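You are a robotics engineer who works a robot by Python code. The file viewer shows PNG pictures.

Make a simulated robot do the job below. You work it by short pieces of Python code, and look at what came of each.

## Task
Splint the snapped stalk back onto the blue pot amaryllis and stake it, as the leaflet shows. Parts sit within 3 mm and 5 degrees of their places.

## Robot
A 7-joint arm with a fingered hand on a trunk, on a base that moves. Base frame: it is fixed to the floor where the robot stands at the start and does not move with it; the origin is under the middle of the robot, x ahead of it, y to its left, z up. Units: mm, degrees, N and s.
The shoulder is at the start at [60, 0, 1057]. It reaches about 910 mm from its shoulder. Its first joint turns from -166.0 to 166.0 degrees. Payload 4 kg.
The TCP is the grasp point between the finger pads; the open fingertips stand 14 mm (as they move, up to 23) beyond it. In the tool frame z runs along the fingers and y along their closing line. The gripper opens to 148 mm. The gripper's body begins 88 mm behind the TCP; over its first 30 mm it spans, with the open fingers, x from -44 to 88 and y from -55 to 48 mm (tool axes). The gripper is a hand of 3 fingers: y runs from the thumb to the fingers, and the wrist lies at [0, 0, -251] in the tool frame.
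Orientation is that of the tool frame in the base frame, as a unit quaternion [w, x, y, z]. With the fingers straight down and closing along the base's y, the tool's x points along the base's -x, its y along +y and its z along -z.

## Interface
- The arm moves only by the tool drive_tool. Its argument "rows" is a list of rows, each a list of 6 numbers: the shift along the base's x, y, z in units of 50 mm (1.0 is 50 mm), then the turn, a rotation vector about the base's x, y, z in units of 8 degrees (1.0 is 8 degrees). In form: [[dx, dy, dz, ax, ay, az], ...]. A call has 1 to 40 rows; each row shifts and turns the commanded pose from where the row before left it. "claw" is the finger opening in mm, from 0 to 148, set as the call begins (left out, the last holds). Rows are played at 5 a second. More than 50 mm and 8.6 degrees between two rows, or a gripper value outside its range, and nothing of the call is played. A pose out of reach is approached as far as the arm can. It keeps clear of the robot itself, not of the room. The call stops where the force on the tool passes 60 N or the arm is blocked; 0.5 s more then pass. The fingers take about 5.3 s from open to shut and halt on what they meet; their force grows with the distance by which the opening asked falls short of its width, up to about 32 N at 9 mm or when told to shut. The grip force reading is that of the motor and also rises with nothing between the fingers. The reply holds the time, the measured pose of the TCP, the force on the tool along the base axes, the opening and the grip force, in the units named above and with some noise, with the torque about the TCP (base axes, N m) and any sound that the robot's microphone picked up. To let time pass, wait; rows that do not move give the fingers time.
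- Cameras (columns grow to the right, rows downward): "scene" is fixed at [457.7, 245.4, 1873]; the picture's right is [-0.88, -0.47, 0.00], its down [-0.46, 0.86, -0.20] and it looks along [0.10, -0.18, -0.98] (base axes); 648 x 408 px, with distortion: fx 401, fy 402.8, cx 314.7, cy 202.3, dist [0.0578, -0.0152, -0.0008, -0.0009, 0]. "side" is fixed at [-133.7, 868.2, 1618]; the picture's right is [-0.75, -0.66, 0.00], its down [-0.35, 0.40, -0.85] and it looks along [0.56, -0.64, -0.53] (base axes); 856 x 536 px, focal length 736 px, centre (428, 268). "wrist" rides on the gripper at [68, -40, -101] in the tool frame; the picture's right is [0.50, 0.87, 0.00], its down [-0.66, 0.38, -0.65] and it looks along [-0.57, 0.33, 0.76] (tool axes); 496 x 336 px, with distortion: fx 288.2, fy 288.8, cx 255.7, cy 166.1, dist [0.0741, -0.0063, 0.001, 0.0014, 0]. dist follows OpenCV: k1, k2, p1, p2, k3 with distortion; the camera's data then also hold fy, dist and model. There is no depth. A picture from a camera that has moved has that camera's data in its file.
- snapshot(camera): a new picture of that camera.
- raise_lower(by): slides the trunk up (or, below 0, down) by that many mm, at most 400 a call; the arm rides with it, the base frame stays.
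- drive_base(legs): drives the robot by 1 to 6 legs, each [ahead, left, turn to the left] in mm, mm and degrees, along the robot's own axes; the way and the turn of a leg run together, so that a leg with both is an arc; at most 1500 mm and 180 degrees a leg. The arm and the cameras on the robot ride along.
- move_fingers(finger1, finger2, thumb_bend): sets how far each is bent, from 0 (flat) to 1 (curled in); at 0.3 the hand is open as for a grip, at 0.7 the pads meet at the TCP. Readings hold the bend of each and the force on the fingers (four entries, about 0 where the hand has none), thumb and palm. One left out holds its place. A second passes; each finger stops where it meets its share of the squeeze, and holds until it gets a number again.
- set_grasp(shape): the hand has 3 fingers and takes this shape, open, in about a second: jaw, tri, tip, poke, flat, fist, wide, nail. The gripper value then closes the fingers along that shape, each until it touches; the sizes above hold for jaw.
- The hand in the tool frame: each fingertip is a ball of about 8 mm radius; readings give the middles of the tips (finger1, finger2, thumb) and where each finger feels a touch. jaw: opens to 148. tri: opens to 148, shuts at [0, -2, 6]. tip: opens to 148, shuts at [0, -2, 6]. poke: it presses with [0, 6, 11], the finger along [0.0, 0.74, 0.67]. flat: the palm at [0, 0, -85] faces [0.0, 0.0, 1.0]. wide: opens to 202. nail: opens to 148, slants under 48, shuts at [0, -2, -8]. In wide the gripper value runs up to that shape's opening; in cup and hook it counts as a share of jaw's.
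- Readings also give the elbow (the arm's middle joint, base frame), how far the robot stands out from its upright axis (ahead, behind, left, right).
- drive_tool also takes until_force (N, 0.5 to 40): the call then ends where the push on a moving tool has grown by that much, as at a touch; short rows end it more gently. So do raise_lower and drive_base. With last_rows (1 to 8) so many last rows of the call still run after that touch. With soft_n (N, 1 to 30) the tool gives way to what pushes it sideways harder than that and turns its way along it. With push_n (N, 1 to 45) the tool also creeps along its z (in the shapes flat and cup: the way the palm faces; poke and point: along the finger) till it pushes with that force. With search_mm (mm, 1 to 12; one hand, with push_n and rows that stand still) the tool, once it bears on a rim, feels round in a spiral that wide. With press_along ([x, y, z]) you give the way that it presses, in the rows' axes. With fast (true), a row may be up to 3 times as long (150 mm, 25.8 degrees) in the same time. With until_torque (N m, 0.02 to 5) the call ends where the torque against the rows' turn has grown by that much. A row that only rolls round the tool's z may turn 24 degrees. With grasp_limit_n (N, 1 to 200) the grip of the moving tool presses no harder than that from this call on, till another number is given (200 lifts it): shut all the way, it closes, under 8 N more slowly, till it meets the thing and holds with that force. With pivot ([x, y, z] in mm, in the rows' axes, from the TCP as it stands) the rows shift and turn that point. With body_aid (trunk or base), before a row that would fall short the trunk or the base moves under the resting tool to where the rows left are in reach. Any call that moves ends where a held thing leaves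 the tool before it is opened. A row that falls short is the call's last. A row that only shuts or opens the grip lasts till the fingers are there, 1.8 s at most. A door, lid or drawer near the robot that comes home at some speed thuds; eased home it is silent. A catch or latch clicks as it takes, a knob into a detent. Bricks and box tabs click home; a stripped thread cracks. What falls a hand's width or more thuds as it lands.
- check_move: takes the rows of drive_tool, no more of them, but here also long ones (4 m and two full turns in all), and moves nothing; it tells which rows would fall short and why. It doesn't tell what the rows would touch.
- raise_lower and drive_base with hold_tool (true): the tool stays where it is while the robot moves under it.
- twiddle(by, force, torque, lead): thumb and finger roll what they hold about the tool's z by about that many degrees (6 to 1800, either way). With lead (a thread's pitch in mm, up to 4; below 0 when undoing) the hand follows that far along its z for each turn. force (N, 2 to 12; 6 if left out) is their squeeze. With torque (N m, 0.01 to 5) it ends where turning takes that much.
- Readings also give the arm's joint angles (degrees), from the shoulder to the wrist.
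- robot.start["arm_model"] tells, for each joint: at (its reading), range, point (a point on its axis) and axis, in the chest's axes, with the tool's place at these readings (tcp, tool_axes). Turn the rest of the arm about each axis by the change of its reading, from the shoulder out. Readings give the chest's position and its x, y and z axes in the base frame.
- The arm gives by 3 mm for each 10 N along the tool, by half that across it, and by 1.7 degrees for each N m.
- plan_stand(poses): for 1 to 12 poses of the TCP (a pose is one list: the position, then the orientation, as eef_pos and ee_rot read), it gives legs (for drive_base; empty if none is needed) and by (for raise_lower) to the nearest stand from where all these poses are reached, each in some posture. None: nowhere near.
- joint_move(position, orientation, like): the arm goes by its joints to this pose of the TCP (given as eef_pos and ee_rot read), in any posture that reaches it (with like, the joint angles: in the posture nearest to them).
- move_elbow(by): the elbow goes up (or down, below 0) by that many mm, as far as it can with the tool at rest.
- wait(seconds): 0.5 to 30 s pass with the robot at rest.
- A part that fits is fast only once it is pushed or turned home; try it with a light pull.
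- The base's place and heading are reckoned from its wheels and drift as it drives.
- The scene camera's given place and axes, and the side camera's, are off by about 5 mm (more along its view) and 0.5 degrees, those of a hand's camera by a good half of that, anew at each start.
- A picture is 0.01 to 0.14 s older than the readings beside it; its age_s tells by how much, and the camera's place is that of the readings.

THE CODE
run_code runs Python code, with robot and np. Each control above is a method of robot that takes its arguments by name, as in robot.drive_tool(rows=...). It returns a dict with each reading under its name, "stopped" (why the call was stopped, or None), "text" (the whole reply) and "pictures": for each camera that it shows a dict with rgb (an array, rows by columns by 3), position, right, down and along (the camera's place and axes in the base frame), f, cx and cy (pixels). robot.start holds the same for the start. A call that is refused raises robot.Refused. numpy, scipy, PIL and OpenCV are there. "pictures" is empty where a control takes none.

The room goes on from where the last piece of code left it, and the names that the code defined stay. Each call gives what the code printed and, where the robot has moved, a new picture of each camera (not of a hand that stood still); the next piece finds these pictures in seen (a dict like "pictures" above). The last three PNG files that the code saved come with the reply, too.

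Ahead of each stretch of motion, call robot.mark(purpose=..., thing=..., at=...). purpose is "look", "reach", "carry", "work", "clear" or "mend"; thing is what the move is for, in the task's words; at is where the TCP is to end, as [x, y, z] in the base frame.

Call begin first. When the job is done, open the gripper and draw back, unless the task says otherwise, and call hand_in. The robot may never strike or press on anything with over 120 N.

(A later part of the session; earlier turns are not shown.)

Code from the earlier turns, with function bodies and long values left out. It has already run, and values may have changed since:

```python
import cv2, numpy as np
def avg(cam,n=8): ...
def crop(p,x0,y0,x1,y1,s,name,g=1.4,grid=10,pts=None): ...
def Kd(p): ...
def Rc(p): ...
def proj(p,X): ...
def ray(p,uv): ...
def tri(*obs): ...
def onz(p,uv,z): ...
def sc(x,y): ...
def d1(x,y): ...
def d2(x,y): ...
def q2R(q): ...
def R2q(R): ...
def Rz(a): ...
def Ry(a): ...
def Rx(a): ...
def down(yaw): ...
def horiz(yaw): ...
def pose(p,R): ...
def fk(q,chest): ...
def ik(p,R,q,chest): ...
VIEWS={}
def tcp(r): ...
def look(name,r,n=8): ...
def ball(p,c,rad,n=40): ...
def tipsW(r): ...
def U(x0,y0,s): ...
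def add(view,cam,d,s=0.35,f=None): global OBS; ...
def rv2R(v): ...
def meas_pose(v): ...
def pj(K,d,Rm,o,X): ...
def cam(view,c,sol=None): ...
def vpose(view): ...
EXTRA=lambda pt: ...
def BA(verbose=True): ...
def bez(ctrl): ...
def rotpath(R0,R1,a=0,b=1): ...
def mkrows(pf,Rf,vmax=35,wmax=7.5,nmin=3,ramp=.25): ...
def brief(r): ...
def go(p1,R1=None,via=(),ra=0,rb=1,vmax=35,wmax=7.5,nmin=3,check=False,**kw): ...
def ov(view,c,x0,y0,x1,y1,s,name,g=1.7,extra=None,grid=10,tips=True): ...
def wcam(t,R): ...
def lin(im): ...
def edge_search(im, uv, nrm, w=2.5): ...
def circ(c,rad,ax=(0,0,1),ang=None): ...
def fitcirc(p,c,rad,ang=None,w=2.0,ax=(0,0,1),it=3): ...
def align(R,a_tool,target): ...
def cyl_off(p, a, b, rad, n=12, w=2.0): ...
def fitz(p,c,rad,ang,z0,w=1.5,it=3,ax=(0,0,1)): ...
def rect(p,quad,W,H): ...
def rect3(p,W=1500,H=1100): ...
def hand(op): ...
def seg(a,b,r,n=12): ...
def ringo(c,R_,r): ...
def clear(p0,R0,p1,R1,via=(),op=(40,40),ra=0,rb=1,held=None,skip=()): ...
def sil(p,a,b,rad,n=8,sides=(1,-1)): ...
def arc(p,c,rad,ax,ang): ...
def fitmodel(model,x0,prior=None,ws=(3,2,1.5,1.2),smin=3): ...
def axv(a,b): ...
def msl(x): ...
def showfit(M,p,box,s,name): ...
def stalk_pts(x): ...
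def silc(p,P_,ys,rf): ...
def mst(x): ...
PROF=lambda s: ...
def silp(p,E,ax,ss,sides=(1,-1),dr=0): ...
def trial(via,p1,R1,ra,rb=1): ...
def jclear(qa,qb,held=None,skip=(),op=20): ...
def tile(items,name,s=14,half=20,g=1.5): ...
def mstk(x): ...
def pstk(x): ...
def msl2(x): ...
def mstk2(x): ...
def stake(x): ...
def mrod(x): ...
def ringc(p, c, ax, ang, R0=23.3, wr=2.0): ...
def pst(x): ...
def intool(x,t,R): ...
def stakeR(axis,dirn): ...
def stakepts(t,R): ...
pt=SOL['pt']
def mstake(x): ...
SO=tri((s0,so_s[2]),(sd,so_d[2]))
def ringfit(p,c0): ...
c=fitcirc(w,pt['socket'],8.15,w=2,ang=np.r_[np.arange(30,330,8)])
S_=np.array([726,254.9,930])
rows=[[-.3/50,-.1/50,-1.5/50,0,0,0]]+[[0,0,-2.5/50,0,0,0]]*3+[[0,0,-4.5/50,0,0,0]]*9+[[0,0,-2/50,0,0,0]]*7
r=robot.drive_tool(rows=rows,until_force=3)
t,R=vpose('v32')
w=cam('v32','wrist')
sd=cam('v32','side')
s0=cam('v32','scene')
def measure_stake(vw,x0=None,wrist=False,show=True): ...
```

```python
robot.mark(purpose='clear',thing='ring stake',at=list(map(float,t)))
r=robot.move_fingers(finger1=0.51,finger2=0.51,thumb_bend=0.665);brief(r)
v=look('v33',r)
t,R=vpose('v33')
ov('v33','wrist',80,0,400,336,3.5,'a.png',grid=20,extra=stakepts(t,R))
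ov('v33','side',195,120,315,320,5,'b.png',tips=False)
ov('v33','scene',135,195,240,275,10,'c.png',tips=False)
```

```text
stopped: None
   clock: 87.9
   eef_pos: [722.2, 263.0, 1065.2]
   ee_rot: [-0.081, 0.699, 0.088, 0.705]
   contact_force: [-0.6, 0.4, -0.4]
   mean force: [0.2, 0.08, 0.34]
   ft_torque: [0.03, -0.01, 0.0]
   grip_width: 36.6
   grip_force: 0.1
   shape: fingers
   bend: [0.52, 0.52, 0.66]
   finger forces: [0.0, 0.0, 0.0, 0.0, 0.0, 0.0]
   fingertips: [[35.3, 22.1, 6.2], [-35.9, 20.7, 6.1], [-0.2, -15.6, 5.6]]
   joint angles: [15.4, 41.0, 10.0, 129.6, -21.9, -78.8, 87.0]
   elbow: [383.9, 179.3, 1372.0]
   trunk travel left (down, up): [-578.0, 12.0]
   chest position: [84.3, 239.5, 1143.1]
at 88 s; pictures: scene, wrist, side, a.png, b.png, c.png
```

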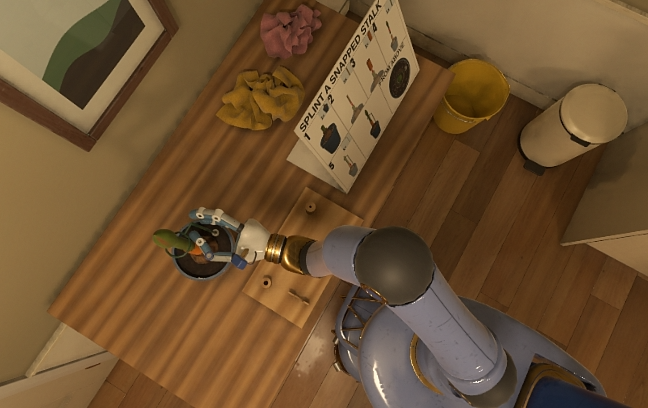

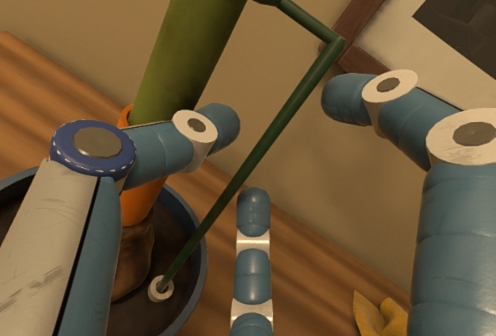

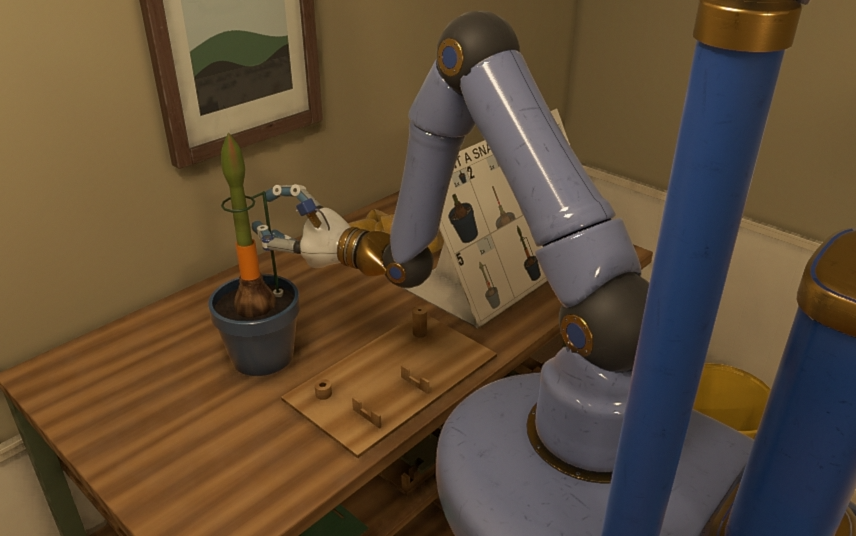

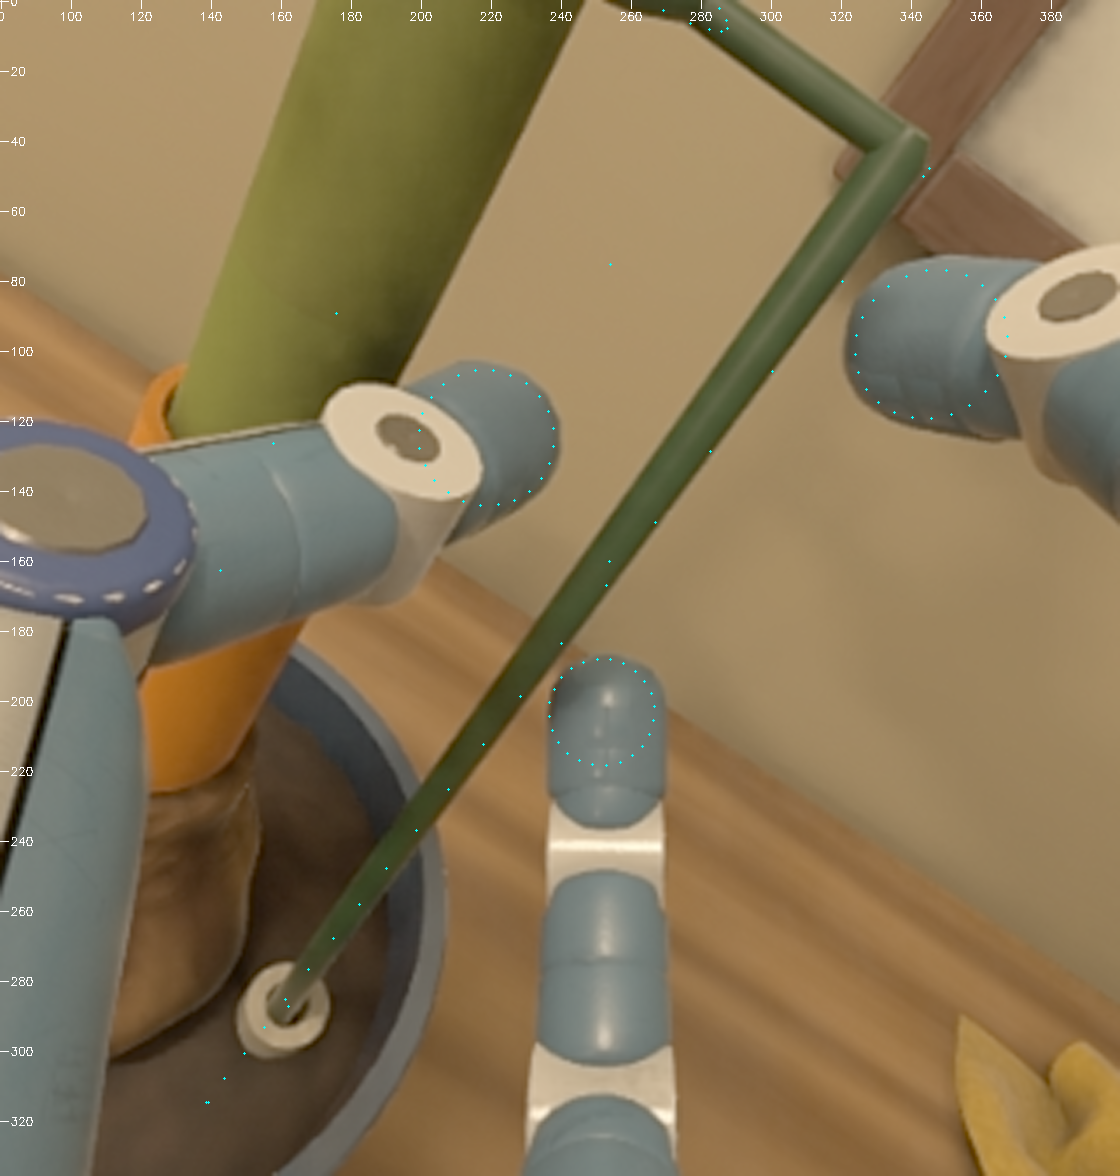

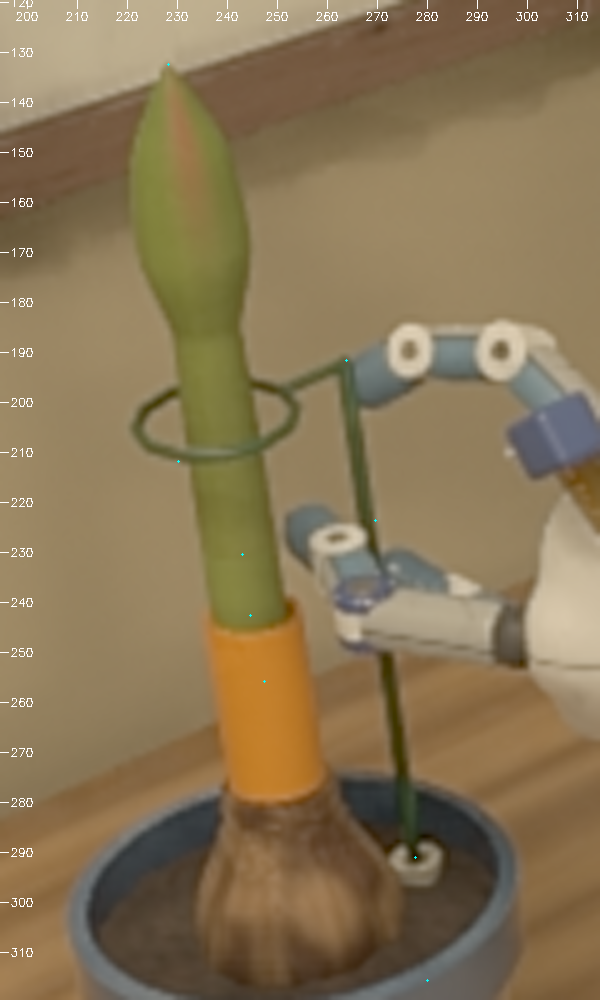

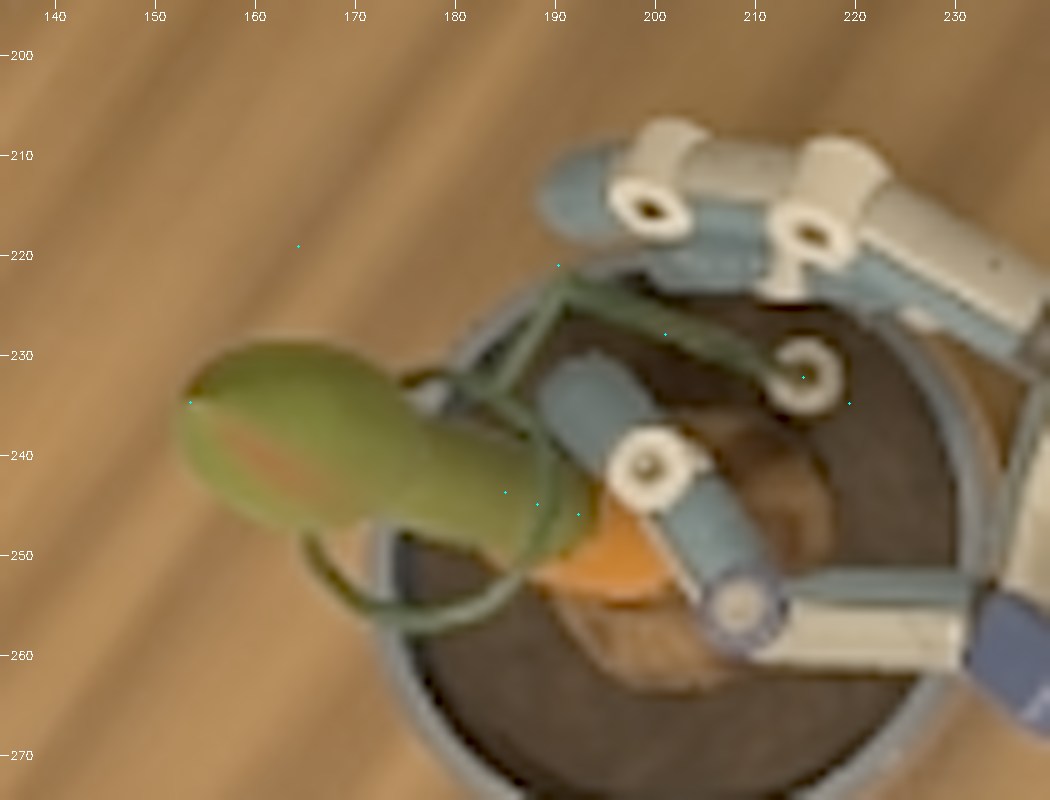

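```python
sd=cam('v33','side');s0=cam('v33','scene');w=cam('v33','wrist')
T3=tri((sd,(263.6,192.3)),(s0,(191.2,223.1)));T2=tri((cam('v32','side'),(263.9,190.7)),(s0,(190.4,220.3)));print(T3,T2,T3[0]-SO[0])
print(tri((sd,(263.6,192.3)),(s0,(191.2,223.1)),(w,(339.8,40.5))))
d=T3[0]-SO[0]
x33=measure_stake('v33',[-.8,.8,np.degrees((d[0]+.8)/186),np.degrees((d[1]-.8)/186),90,186.4])
```

```text
(array([ 721.72,  259.77, 1116.04]), [array([0.1, 0. ]), array([-0.1,  0. ])]) (array([ 725.95,  255.89, 1115.93]), [array([0.1, 0. ]), array([-0.1,  0. ])]) [ -4.48   4.97 186.79]
(array([ 721.64,  260.01, 1116.14]), [array([0., 0.]), array([-0.2,  0.2]), array([0.9, 0.7])])
foot xy, lean xy, yaw, height [ -0.48   0.72  -0.79   1.16  88.83 186.02] [0.65 0.42 0.25 0.14 0.48 0.27] 0.2875451229511827 ring [ 724.14  306.07 1114.27] top [ 723.17  259.29 1115.21]
at 88 s; pictures: a.png, b.png
```

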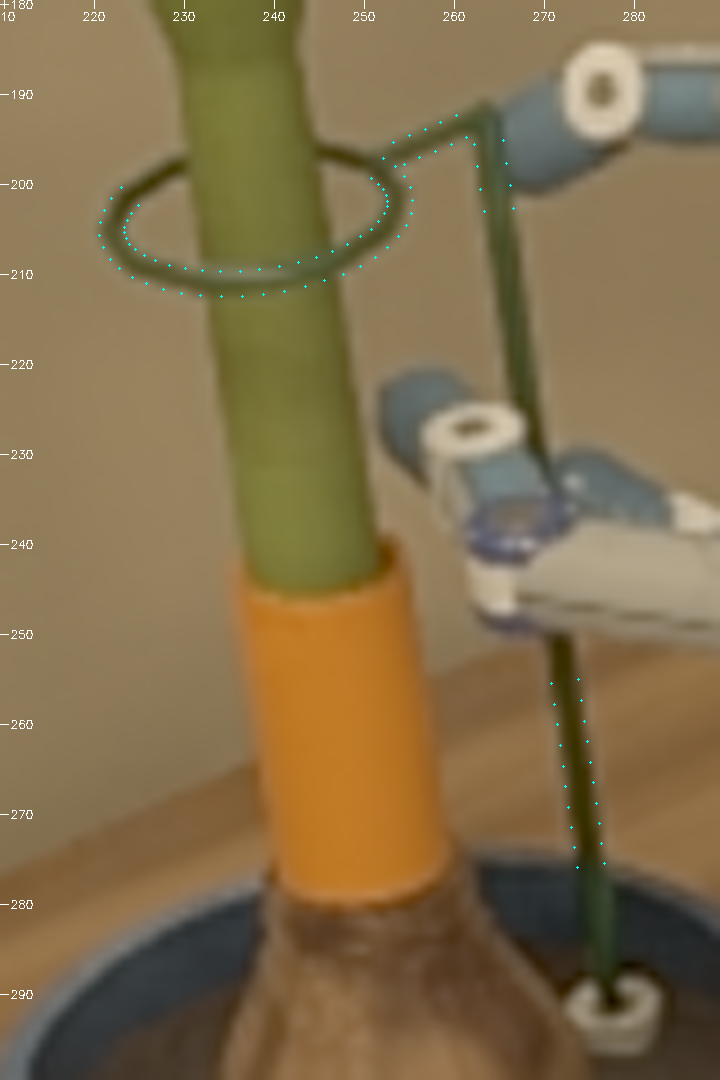

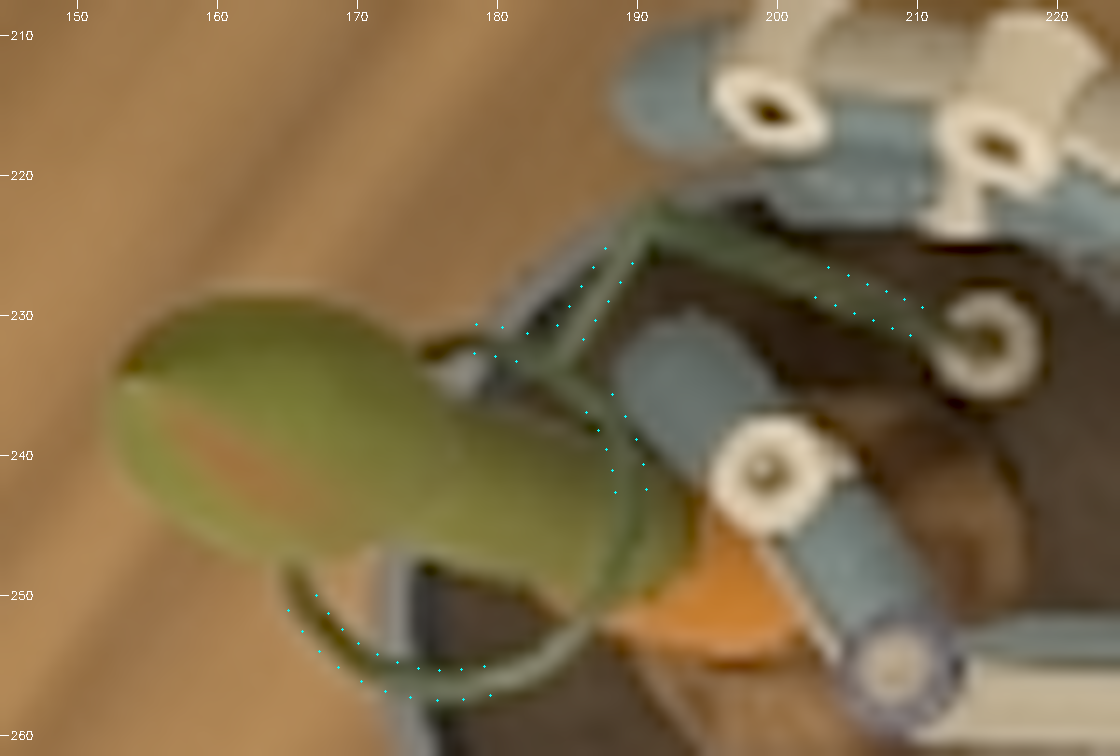

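```python
tile([(cam(k,'wrist'),(161,288)) for k in('v32','v33')]+[(cam('v24','wrist'),(204,320))],'a.png',s=16,half=16)
for k in('v32','v33'):
    w=cam(k,'wrist');t_,R_=vpose(k);c=fitcirc(w,pt['socket'],4.1,w=1.2,ang=np.arange(70,300,8));c2=fitcirc(w,pt['socket'],8.1,w=1.5,ang=np.r_[np.arange(40,110,8),np.arange(270,340,8)]);b=c[0];print(k,c,c2)
    v_=b-w['position'];n=np.array([-v_[1],v_[0],0]);n/=np.linalg.norm(n)
    y=fitmodel(lambda y:[sil(w,b+n*(y[0]+(y[1]-y[0])*h0/186)+[0,0,h0],b+n*(y[0]+(y[1]-y[0])*h1/186)+[0,0,h1],y[2],14) for h0,h1 in((22,90),(162,178))],[.5,1,2.6] if k=='v32' else [1,5.5,2.6],ws=(4,2,1.2),smin=2)[0];print(n,y,'foot',y[0]-(y[1]-y[0])*50/186)
```

```text
v32 (array([725.66, 255.32, 930.13]), np.float64(4.32), array([161.36, 286.91]), 0.09) (array([725.78, 255.27, 930.13]), np.float64(8.07), array([161.51, 286.79]), 0.09)
[0.18 0.98 0.  ] [0.24 1.38 2.68] foot -0.06080470146847233
v33 (array([725.89, 255.52, 930.13]), np.float64(4.38), array([161.59, 286.48]), 0.11) (array([725.98, 255.38, 930.13]), np.float64(8.09), array([161.83, 286.47]), 0.1)
[0.18 0.98 0.  ] [0.66 4.53 2.8 ] foot -0.38196774736671035
at 88 s; pictures: a.png
```

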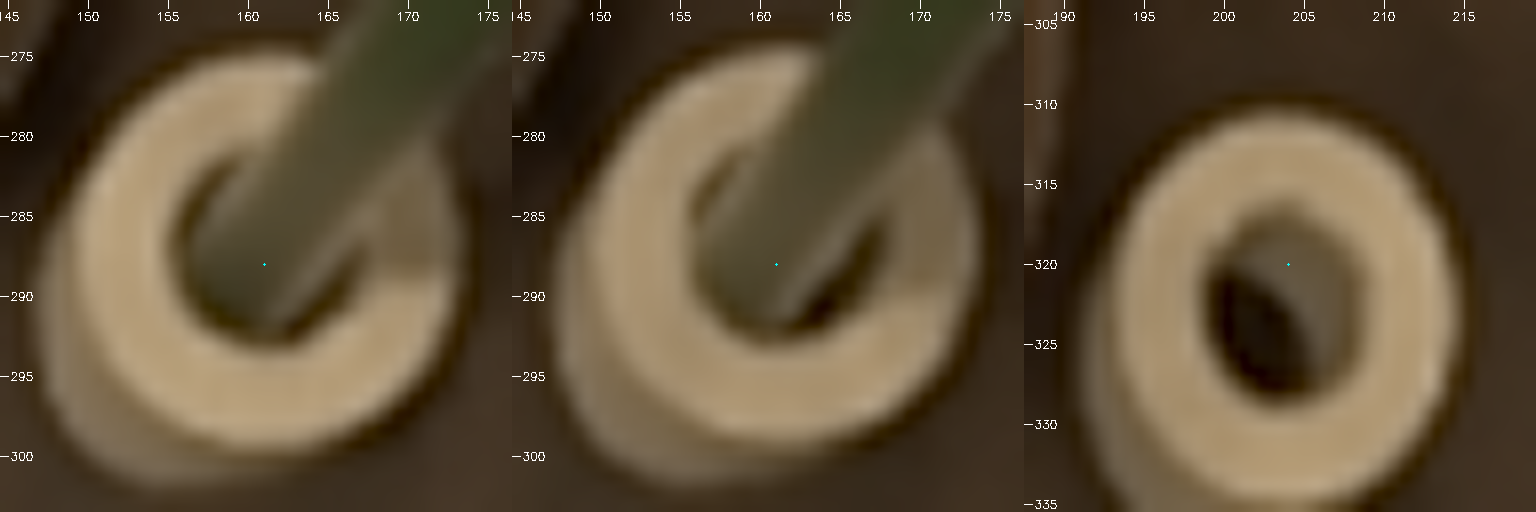

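```python
t,R=vpose('v33');d=R@np.array([0,-1,-2.5])
robot.mark(purpose='mend',thing='ring stake leaning in its socket',at=list(map(float,t+d)))
r=robot.drive_tool(rows=[[*map(float,d/50),0,0,0]]);print(r['eef_pos'],r['bend'],r['shape'])
r=robot.move_fingers(finger1=0.65,finger2=0.65,thumb_bend=0.76);brief(r)
v=look('v34',r)
t,R=vpose('v34');print(t)
ov('v34','wrist',80,0,400,336,3.5,'a.png',grid=20,extra=stakepts(t,R))
ov('v34','side',205,170,305,310,8,'b.png',tips=False)
ov('v34','scene',135,195,240,275,10,'c.png',tips=False)
```

```text
[719.3, 262.6, 1065.6] [0.51, 0.51, 0.66] fingers
stopped: None
   clock: 89.8
   eef_pos: [721.6, 262.7, 1066.2]
   ee_rot: [-0.083, 0.7, 0.088, 0.704]
   contact_force: [2.2, -0.5, 0.8]
   mean force: [0.27, -0.07, -0.18]
   ft_torque: [-0.02, -0.01, 0.03]
   grip_width: 9.6
   grip_force: 4.0
   shape: fingers
   bend: [0.61, 0.59, 0.81]
   finger forces: [2.8, 1.6, 0.1, 0.0, 2.8, 0.1]
   fingertips: [[21.2, 13.2, 7.7], [-21.9, 13.8, 8.2], [0.1, 0.4, 1.1]]
   touch: [[28.2, 11.0, -3.8], [-27.5, 11.5, -1.1], [0.3, 5.7, -3.1]]
   joint angles: [15.4, 40.7, 10.0, 130.1, -21.9, -79.0, 87.0]
   elbow: [382.2, 179.7, 1375.3]
   trunk travel left (down, up): [-578.0, 12.0]
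   chest position: [84.6, 239.5, 1143.1]
[ 719.67  262.94 1065.56]
at 91 s; pictures: scene, wrist, side, a.png, b.png, c.png
```

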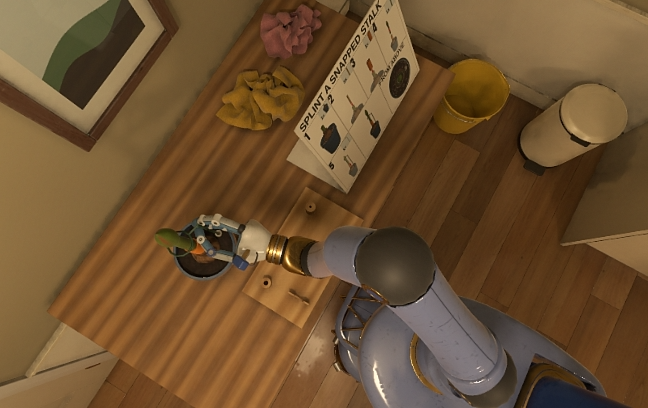

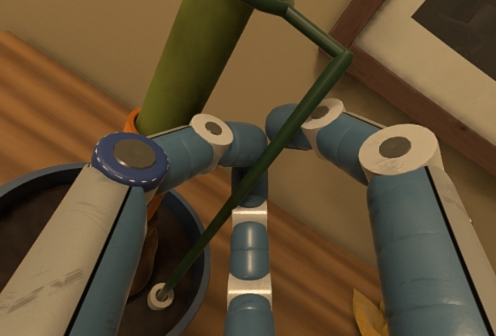

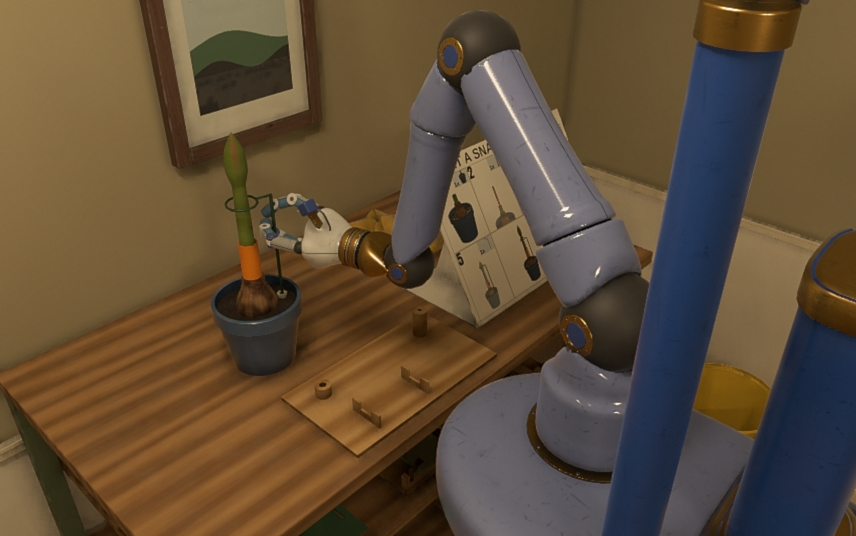

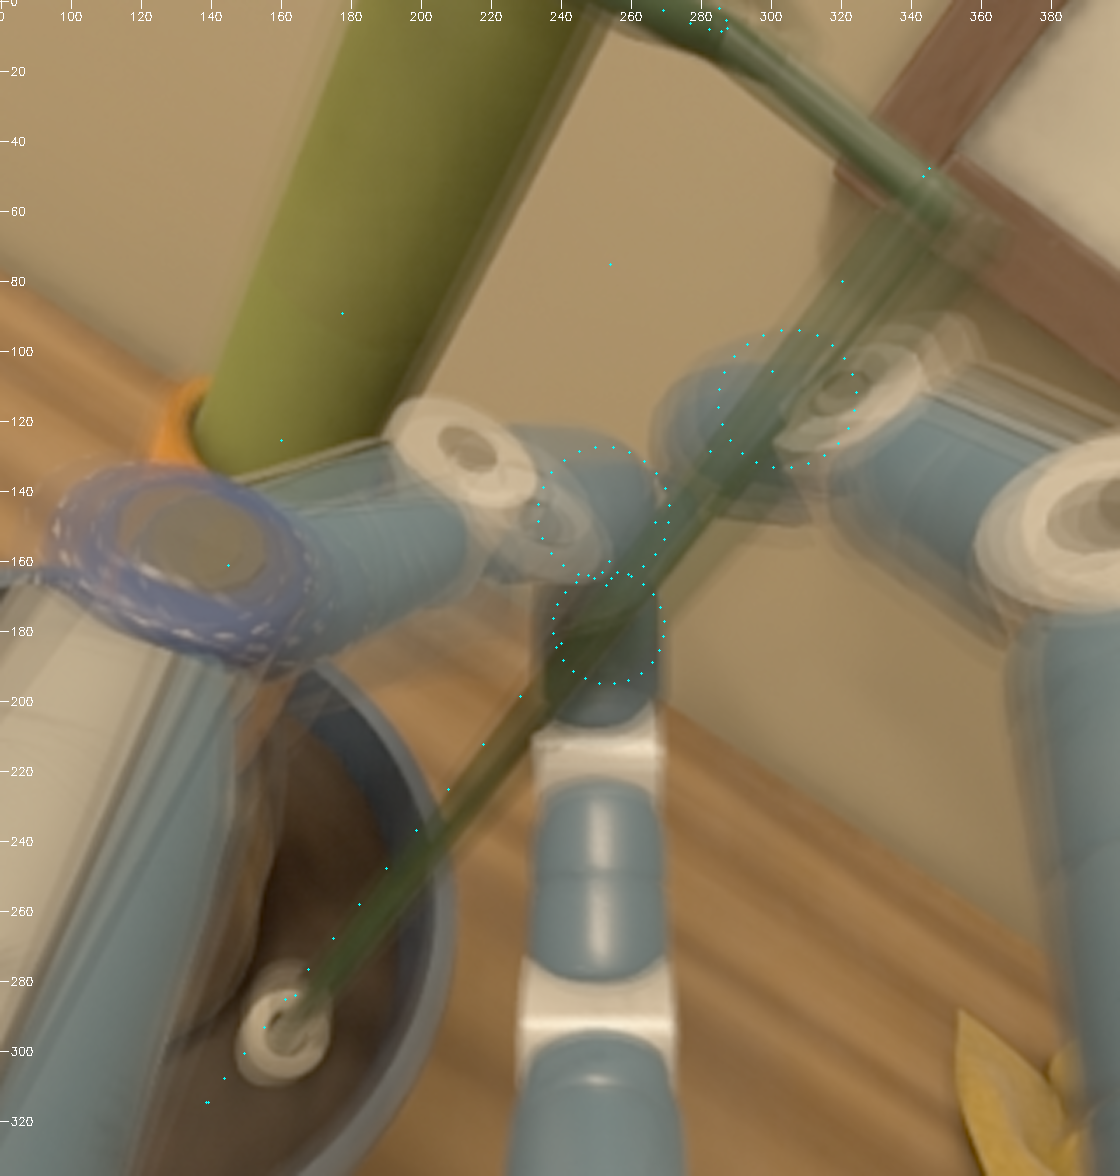

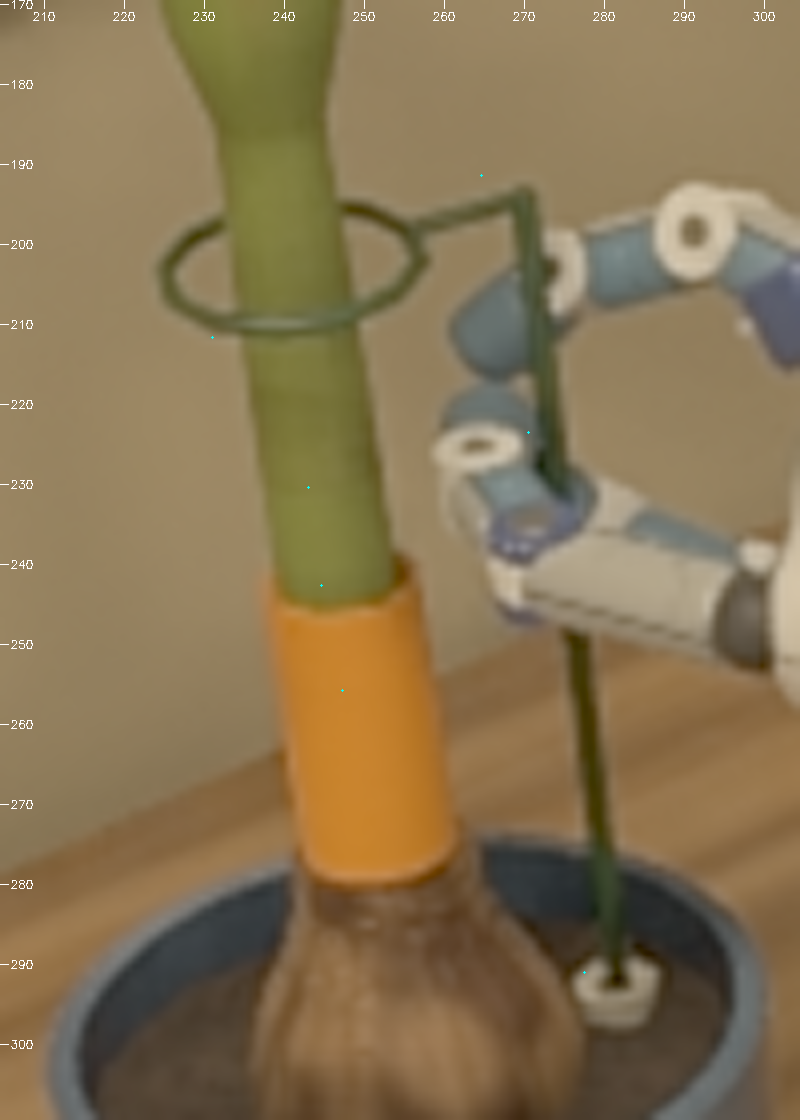

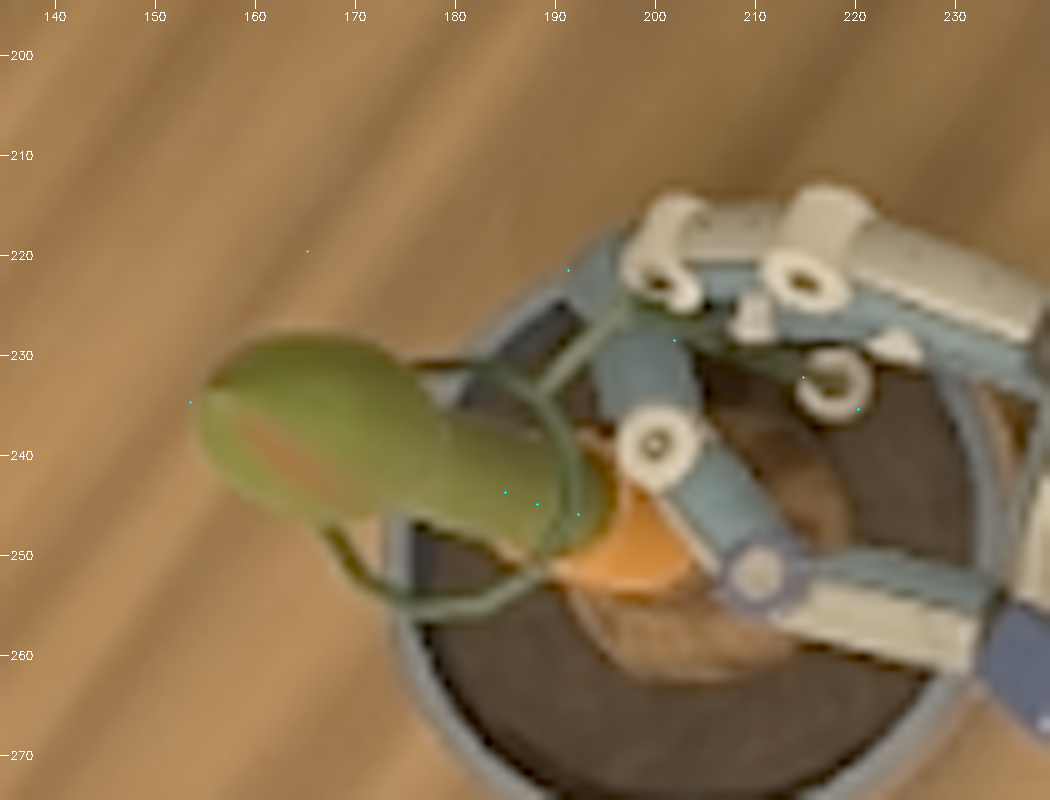

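```python
v=look('v35',r)
t,R=vpose('v35');print(t,VIEWS['v35']['wrist']['position'],VIEWS['v34']['wrist']['position'],VIEWS['v33']['wrist']['position'])
sd=cam('v35','side');s0=cam('v35','scene');w=cam('v35','wrist')
crop(w,80,0,400,336,3.5,'a.png',g=1.7,grid=20)
a=VIEWS['v33']['side']['rgb'];b=sd['rgb']
crop(np.hstack([a[120:385,195:315],b[120:385,195:315]]),0,0,240,265,4.5,'b.png',g=1.6,grid=0)
tile([(sd,(281.5,292.5)),(s0,(218,233)),(w,(161,296)),(sd,(270,194)),(s0,(197,224.5)),(w,(345,58))],'c.png',s=14,half=16)
print('socket',tri((sd,(281.4,292.5)),(s0,(218,233))),'top',tri((sd,(269.8,194)),(s0,(197.2,224.4))),'bud',tri((sd,(231,132)),(s0,(155.5,234))))
for k in('v33','v35'):
    p=cam(k,'side');q=cam(k,'scene')
    x,s,m=fitmodel(lambda x:[arc(p,x[:3],x[5],axv(x[3],x[4]),range(30,250,6)),arc(q,x[:3],x[5],axv(x[3],x[4]),range(30,150,6))],[727,302,940,0,0,66] if k=='v33' else [723,298,940,0,0,66],lambda y:y[3:5]/3)
    print(k,x,s,m)
```

```text
[ 719.67  262.94 1065.56] [ 609.8  278.1 1132.5] [ 609.8  278.1 1132.5] [ 614.3  277.8 1131.3]
socket (array([718.5 , 253.09, 929.33]), [array([-0.1, -0. ]), array([ 0., -0.])]) top (array([ 710.63,  256.6 , 1115.58]), [array([0.2, 0. ]), array([-0.2,  0.1])]) bud (array([ 724.47,  299.86, 1224.98]), [array([-0.2, -0. ]), array([ 0.2, -0.1])])
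v33 [727.98 301.48 941.5   -0.08  -0.1   65.46] [0.41 0.27 0.57 0.43 0.46 0.19] 0.10260608929796824
v35 [725.47 298.92 941.41  -0.02  -0.11  65.49] [0.4  0.27 0.57 0.43 0.45 0.19] 0.1054607041534347
at 91 s; pictures: a.png, b.png, c.png
```

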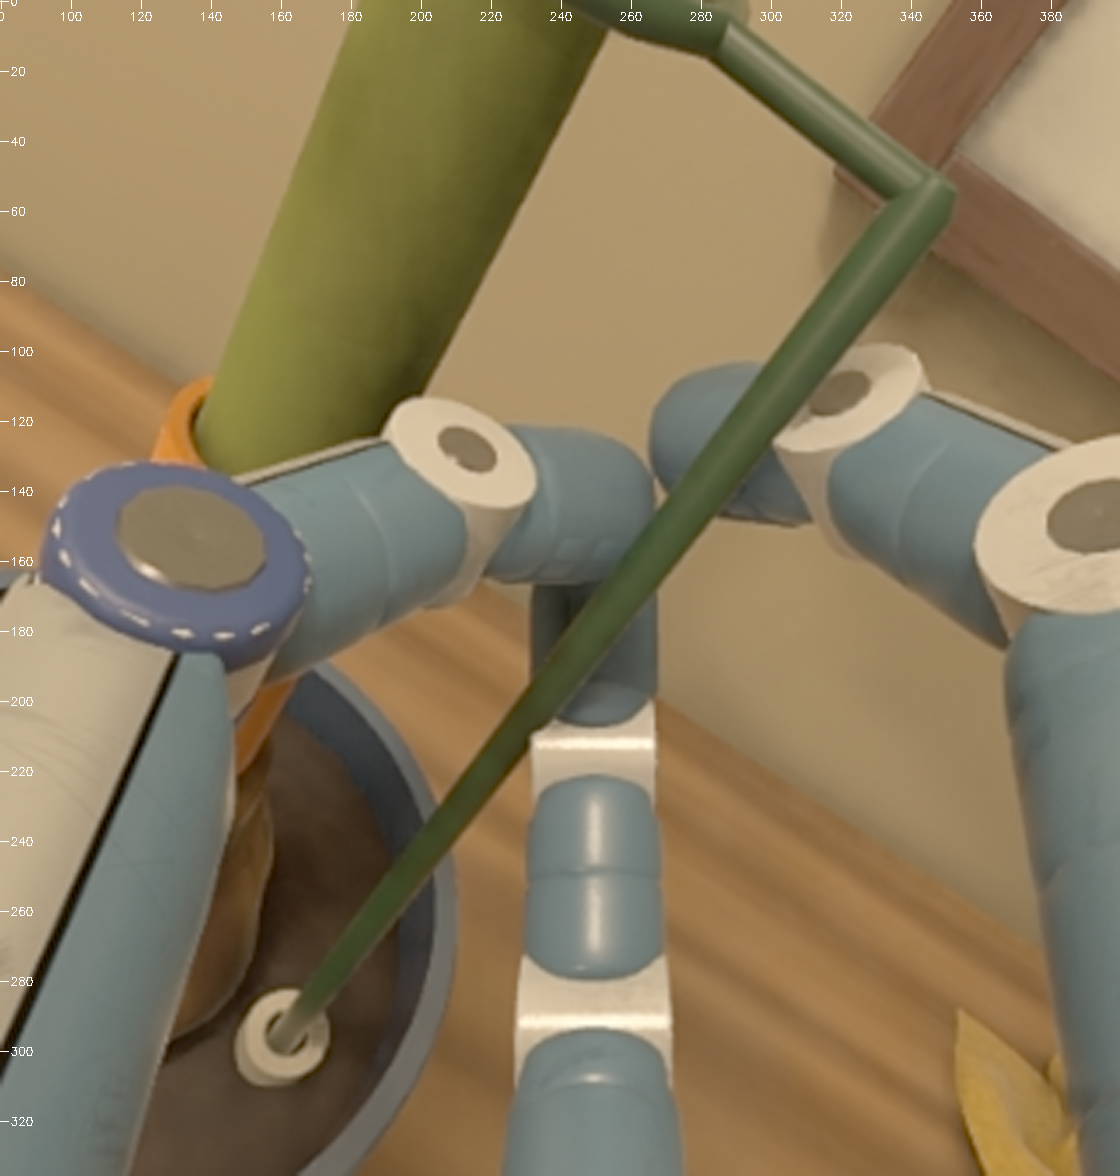

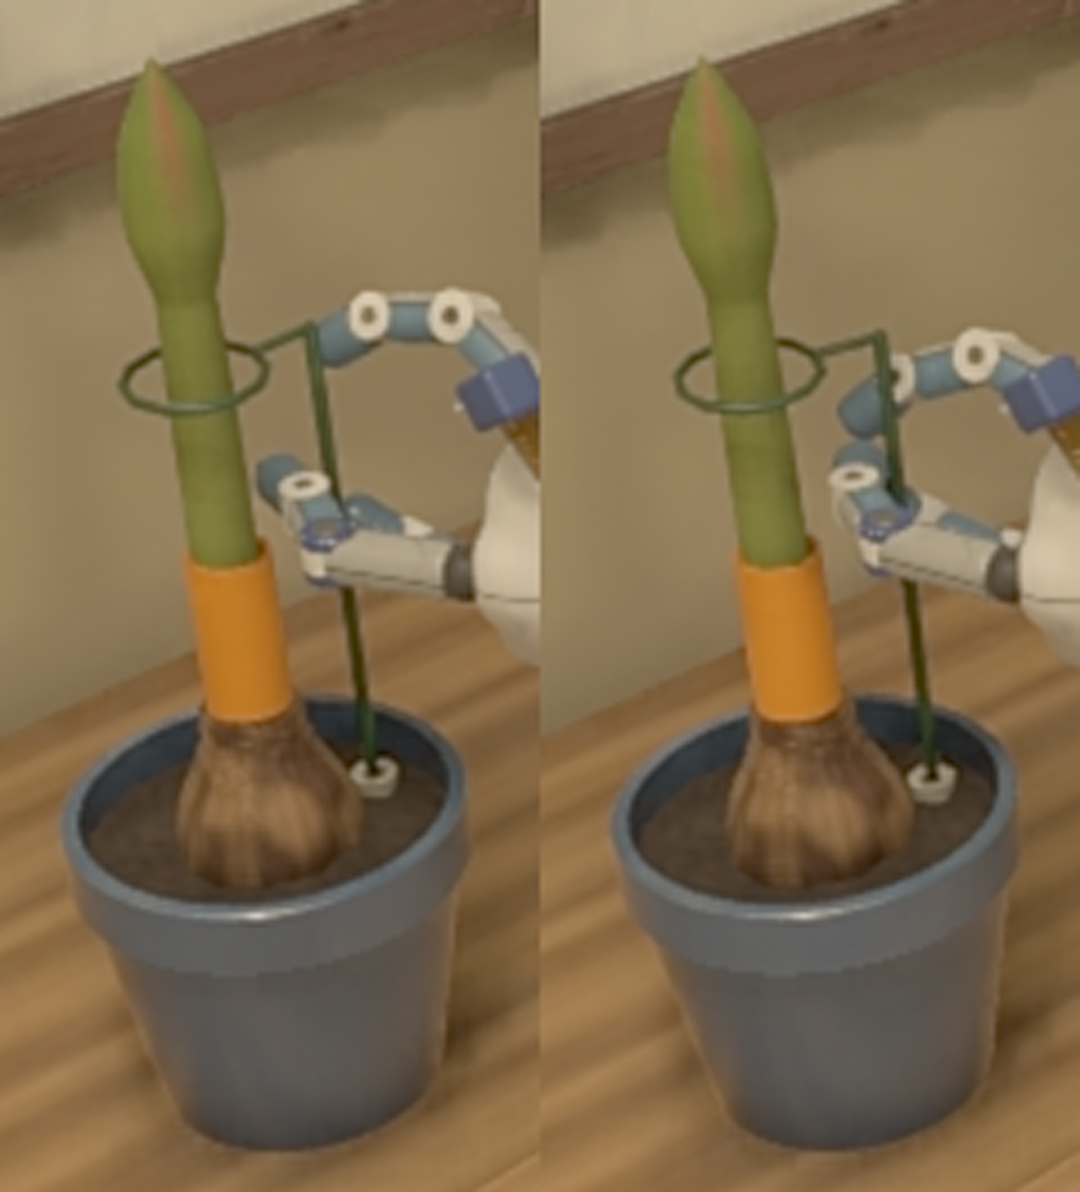

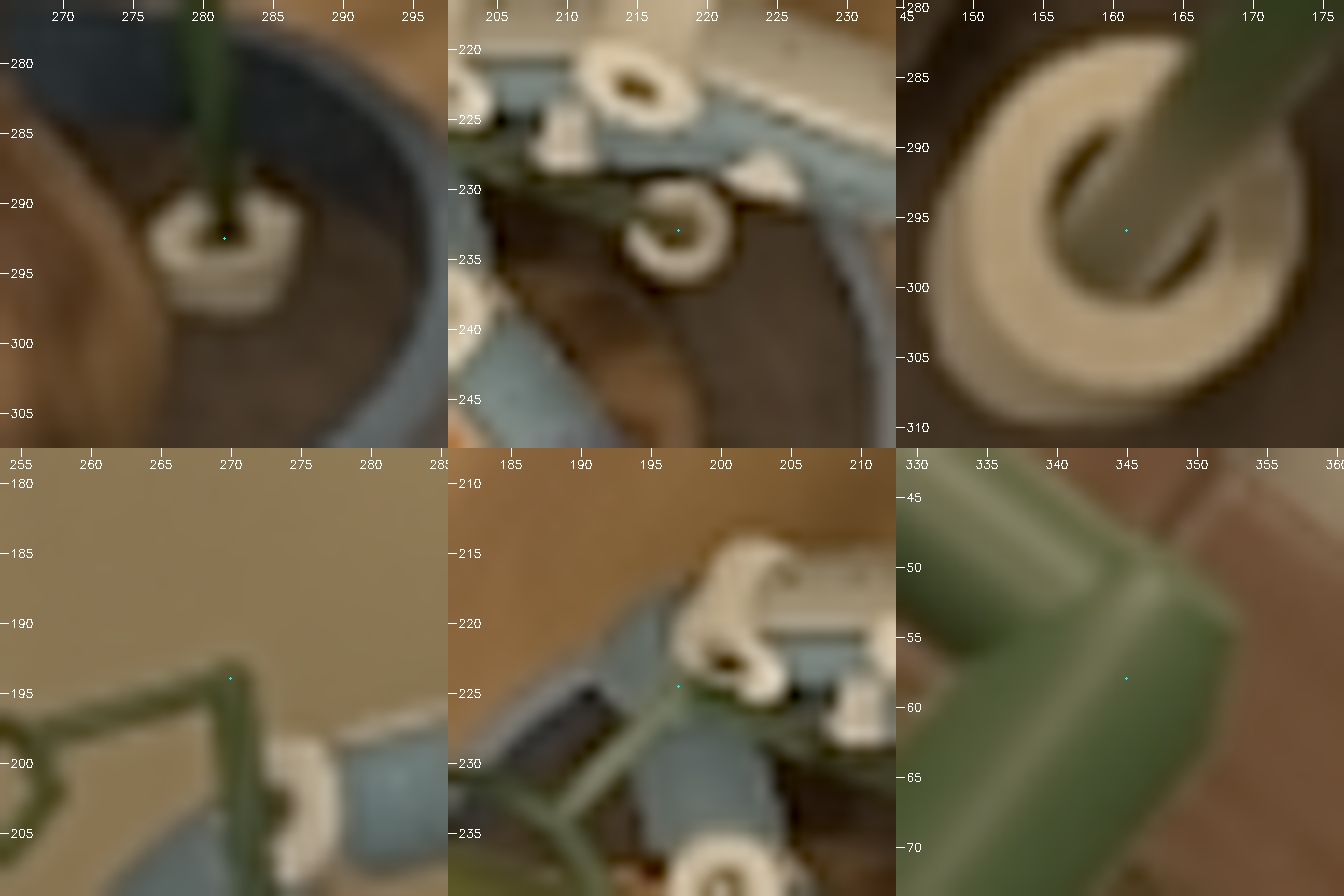

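```python
robot.mark(purpose='mend',thing='ring stake, slipped behind the fingertips',at=[719.5,262.8,1065.5])
r=robot.move_fingers(finger1=0.62,finger2=0.62,thumb_bend=0.675);brief(r)
robot.snapshot(camera='side')
v=look('v36',r)
t,R=vpose('v36');print(t)
sd=cam('v36','side');s0=cam('v36','scene');w=cam('v36','wrist')
ov('v36','wrist',80,0,400,336,3.5,'a.png',grid=20)
tile([(sd,(281.5,292.5)),(s0,(218,233)),(w,(161,296)),(sd,(268,194)),(s0,(195,224.5)),(w,(340,50))],'b.png',s=14,half=16)
ov('v36','scene',135,195,240,275,10,'c.png',tips=False)
```

```text
stopped: None
   clock: 92.7
   eef_pos: [719.9, 262.8, 1065.7]
   ee_rot: [-0.082, 0.699, 0.089, 0.704]
   contact_force: [0.0, -0.6, -0.5]
   mean force: [0.02, -0.22, -0.29]
   ft_torque: [0.02, -0.03, -0.01]
   grip_width: 16.0
   grip_force: 0.1
   shape: fingers
   bend: [0.62, 0.62, 0.67]
   finger forces: [0.0, 0.0, 0.0, 0.0, 0.0, 0.0]
   fingertips: [[18.6, 10.6, 6.2], [-19.5, 10.4, 5.8], [-0.5, -12.9, 5.8]]
   joint angles: [15.4, 40.7, 10.0, 130.3, -21.9, -79.2, 86.9]
   elbow: [382.2, 179.7, 1375.3]
   trunk travel left (down, up): [-578.0, 12.0]
   chest position: [84.3, 239.5, 1143.1]
[ 718.81  262.98 1065.35]
at 93 s; pictures: scene, wrist, side, a.png, b.png, c.png
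```

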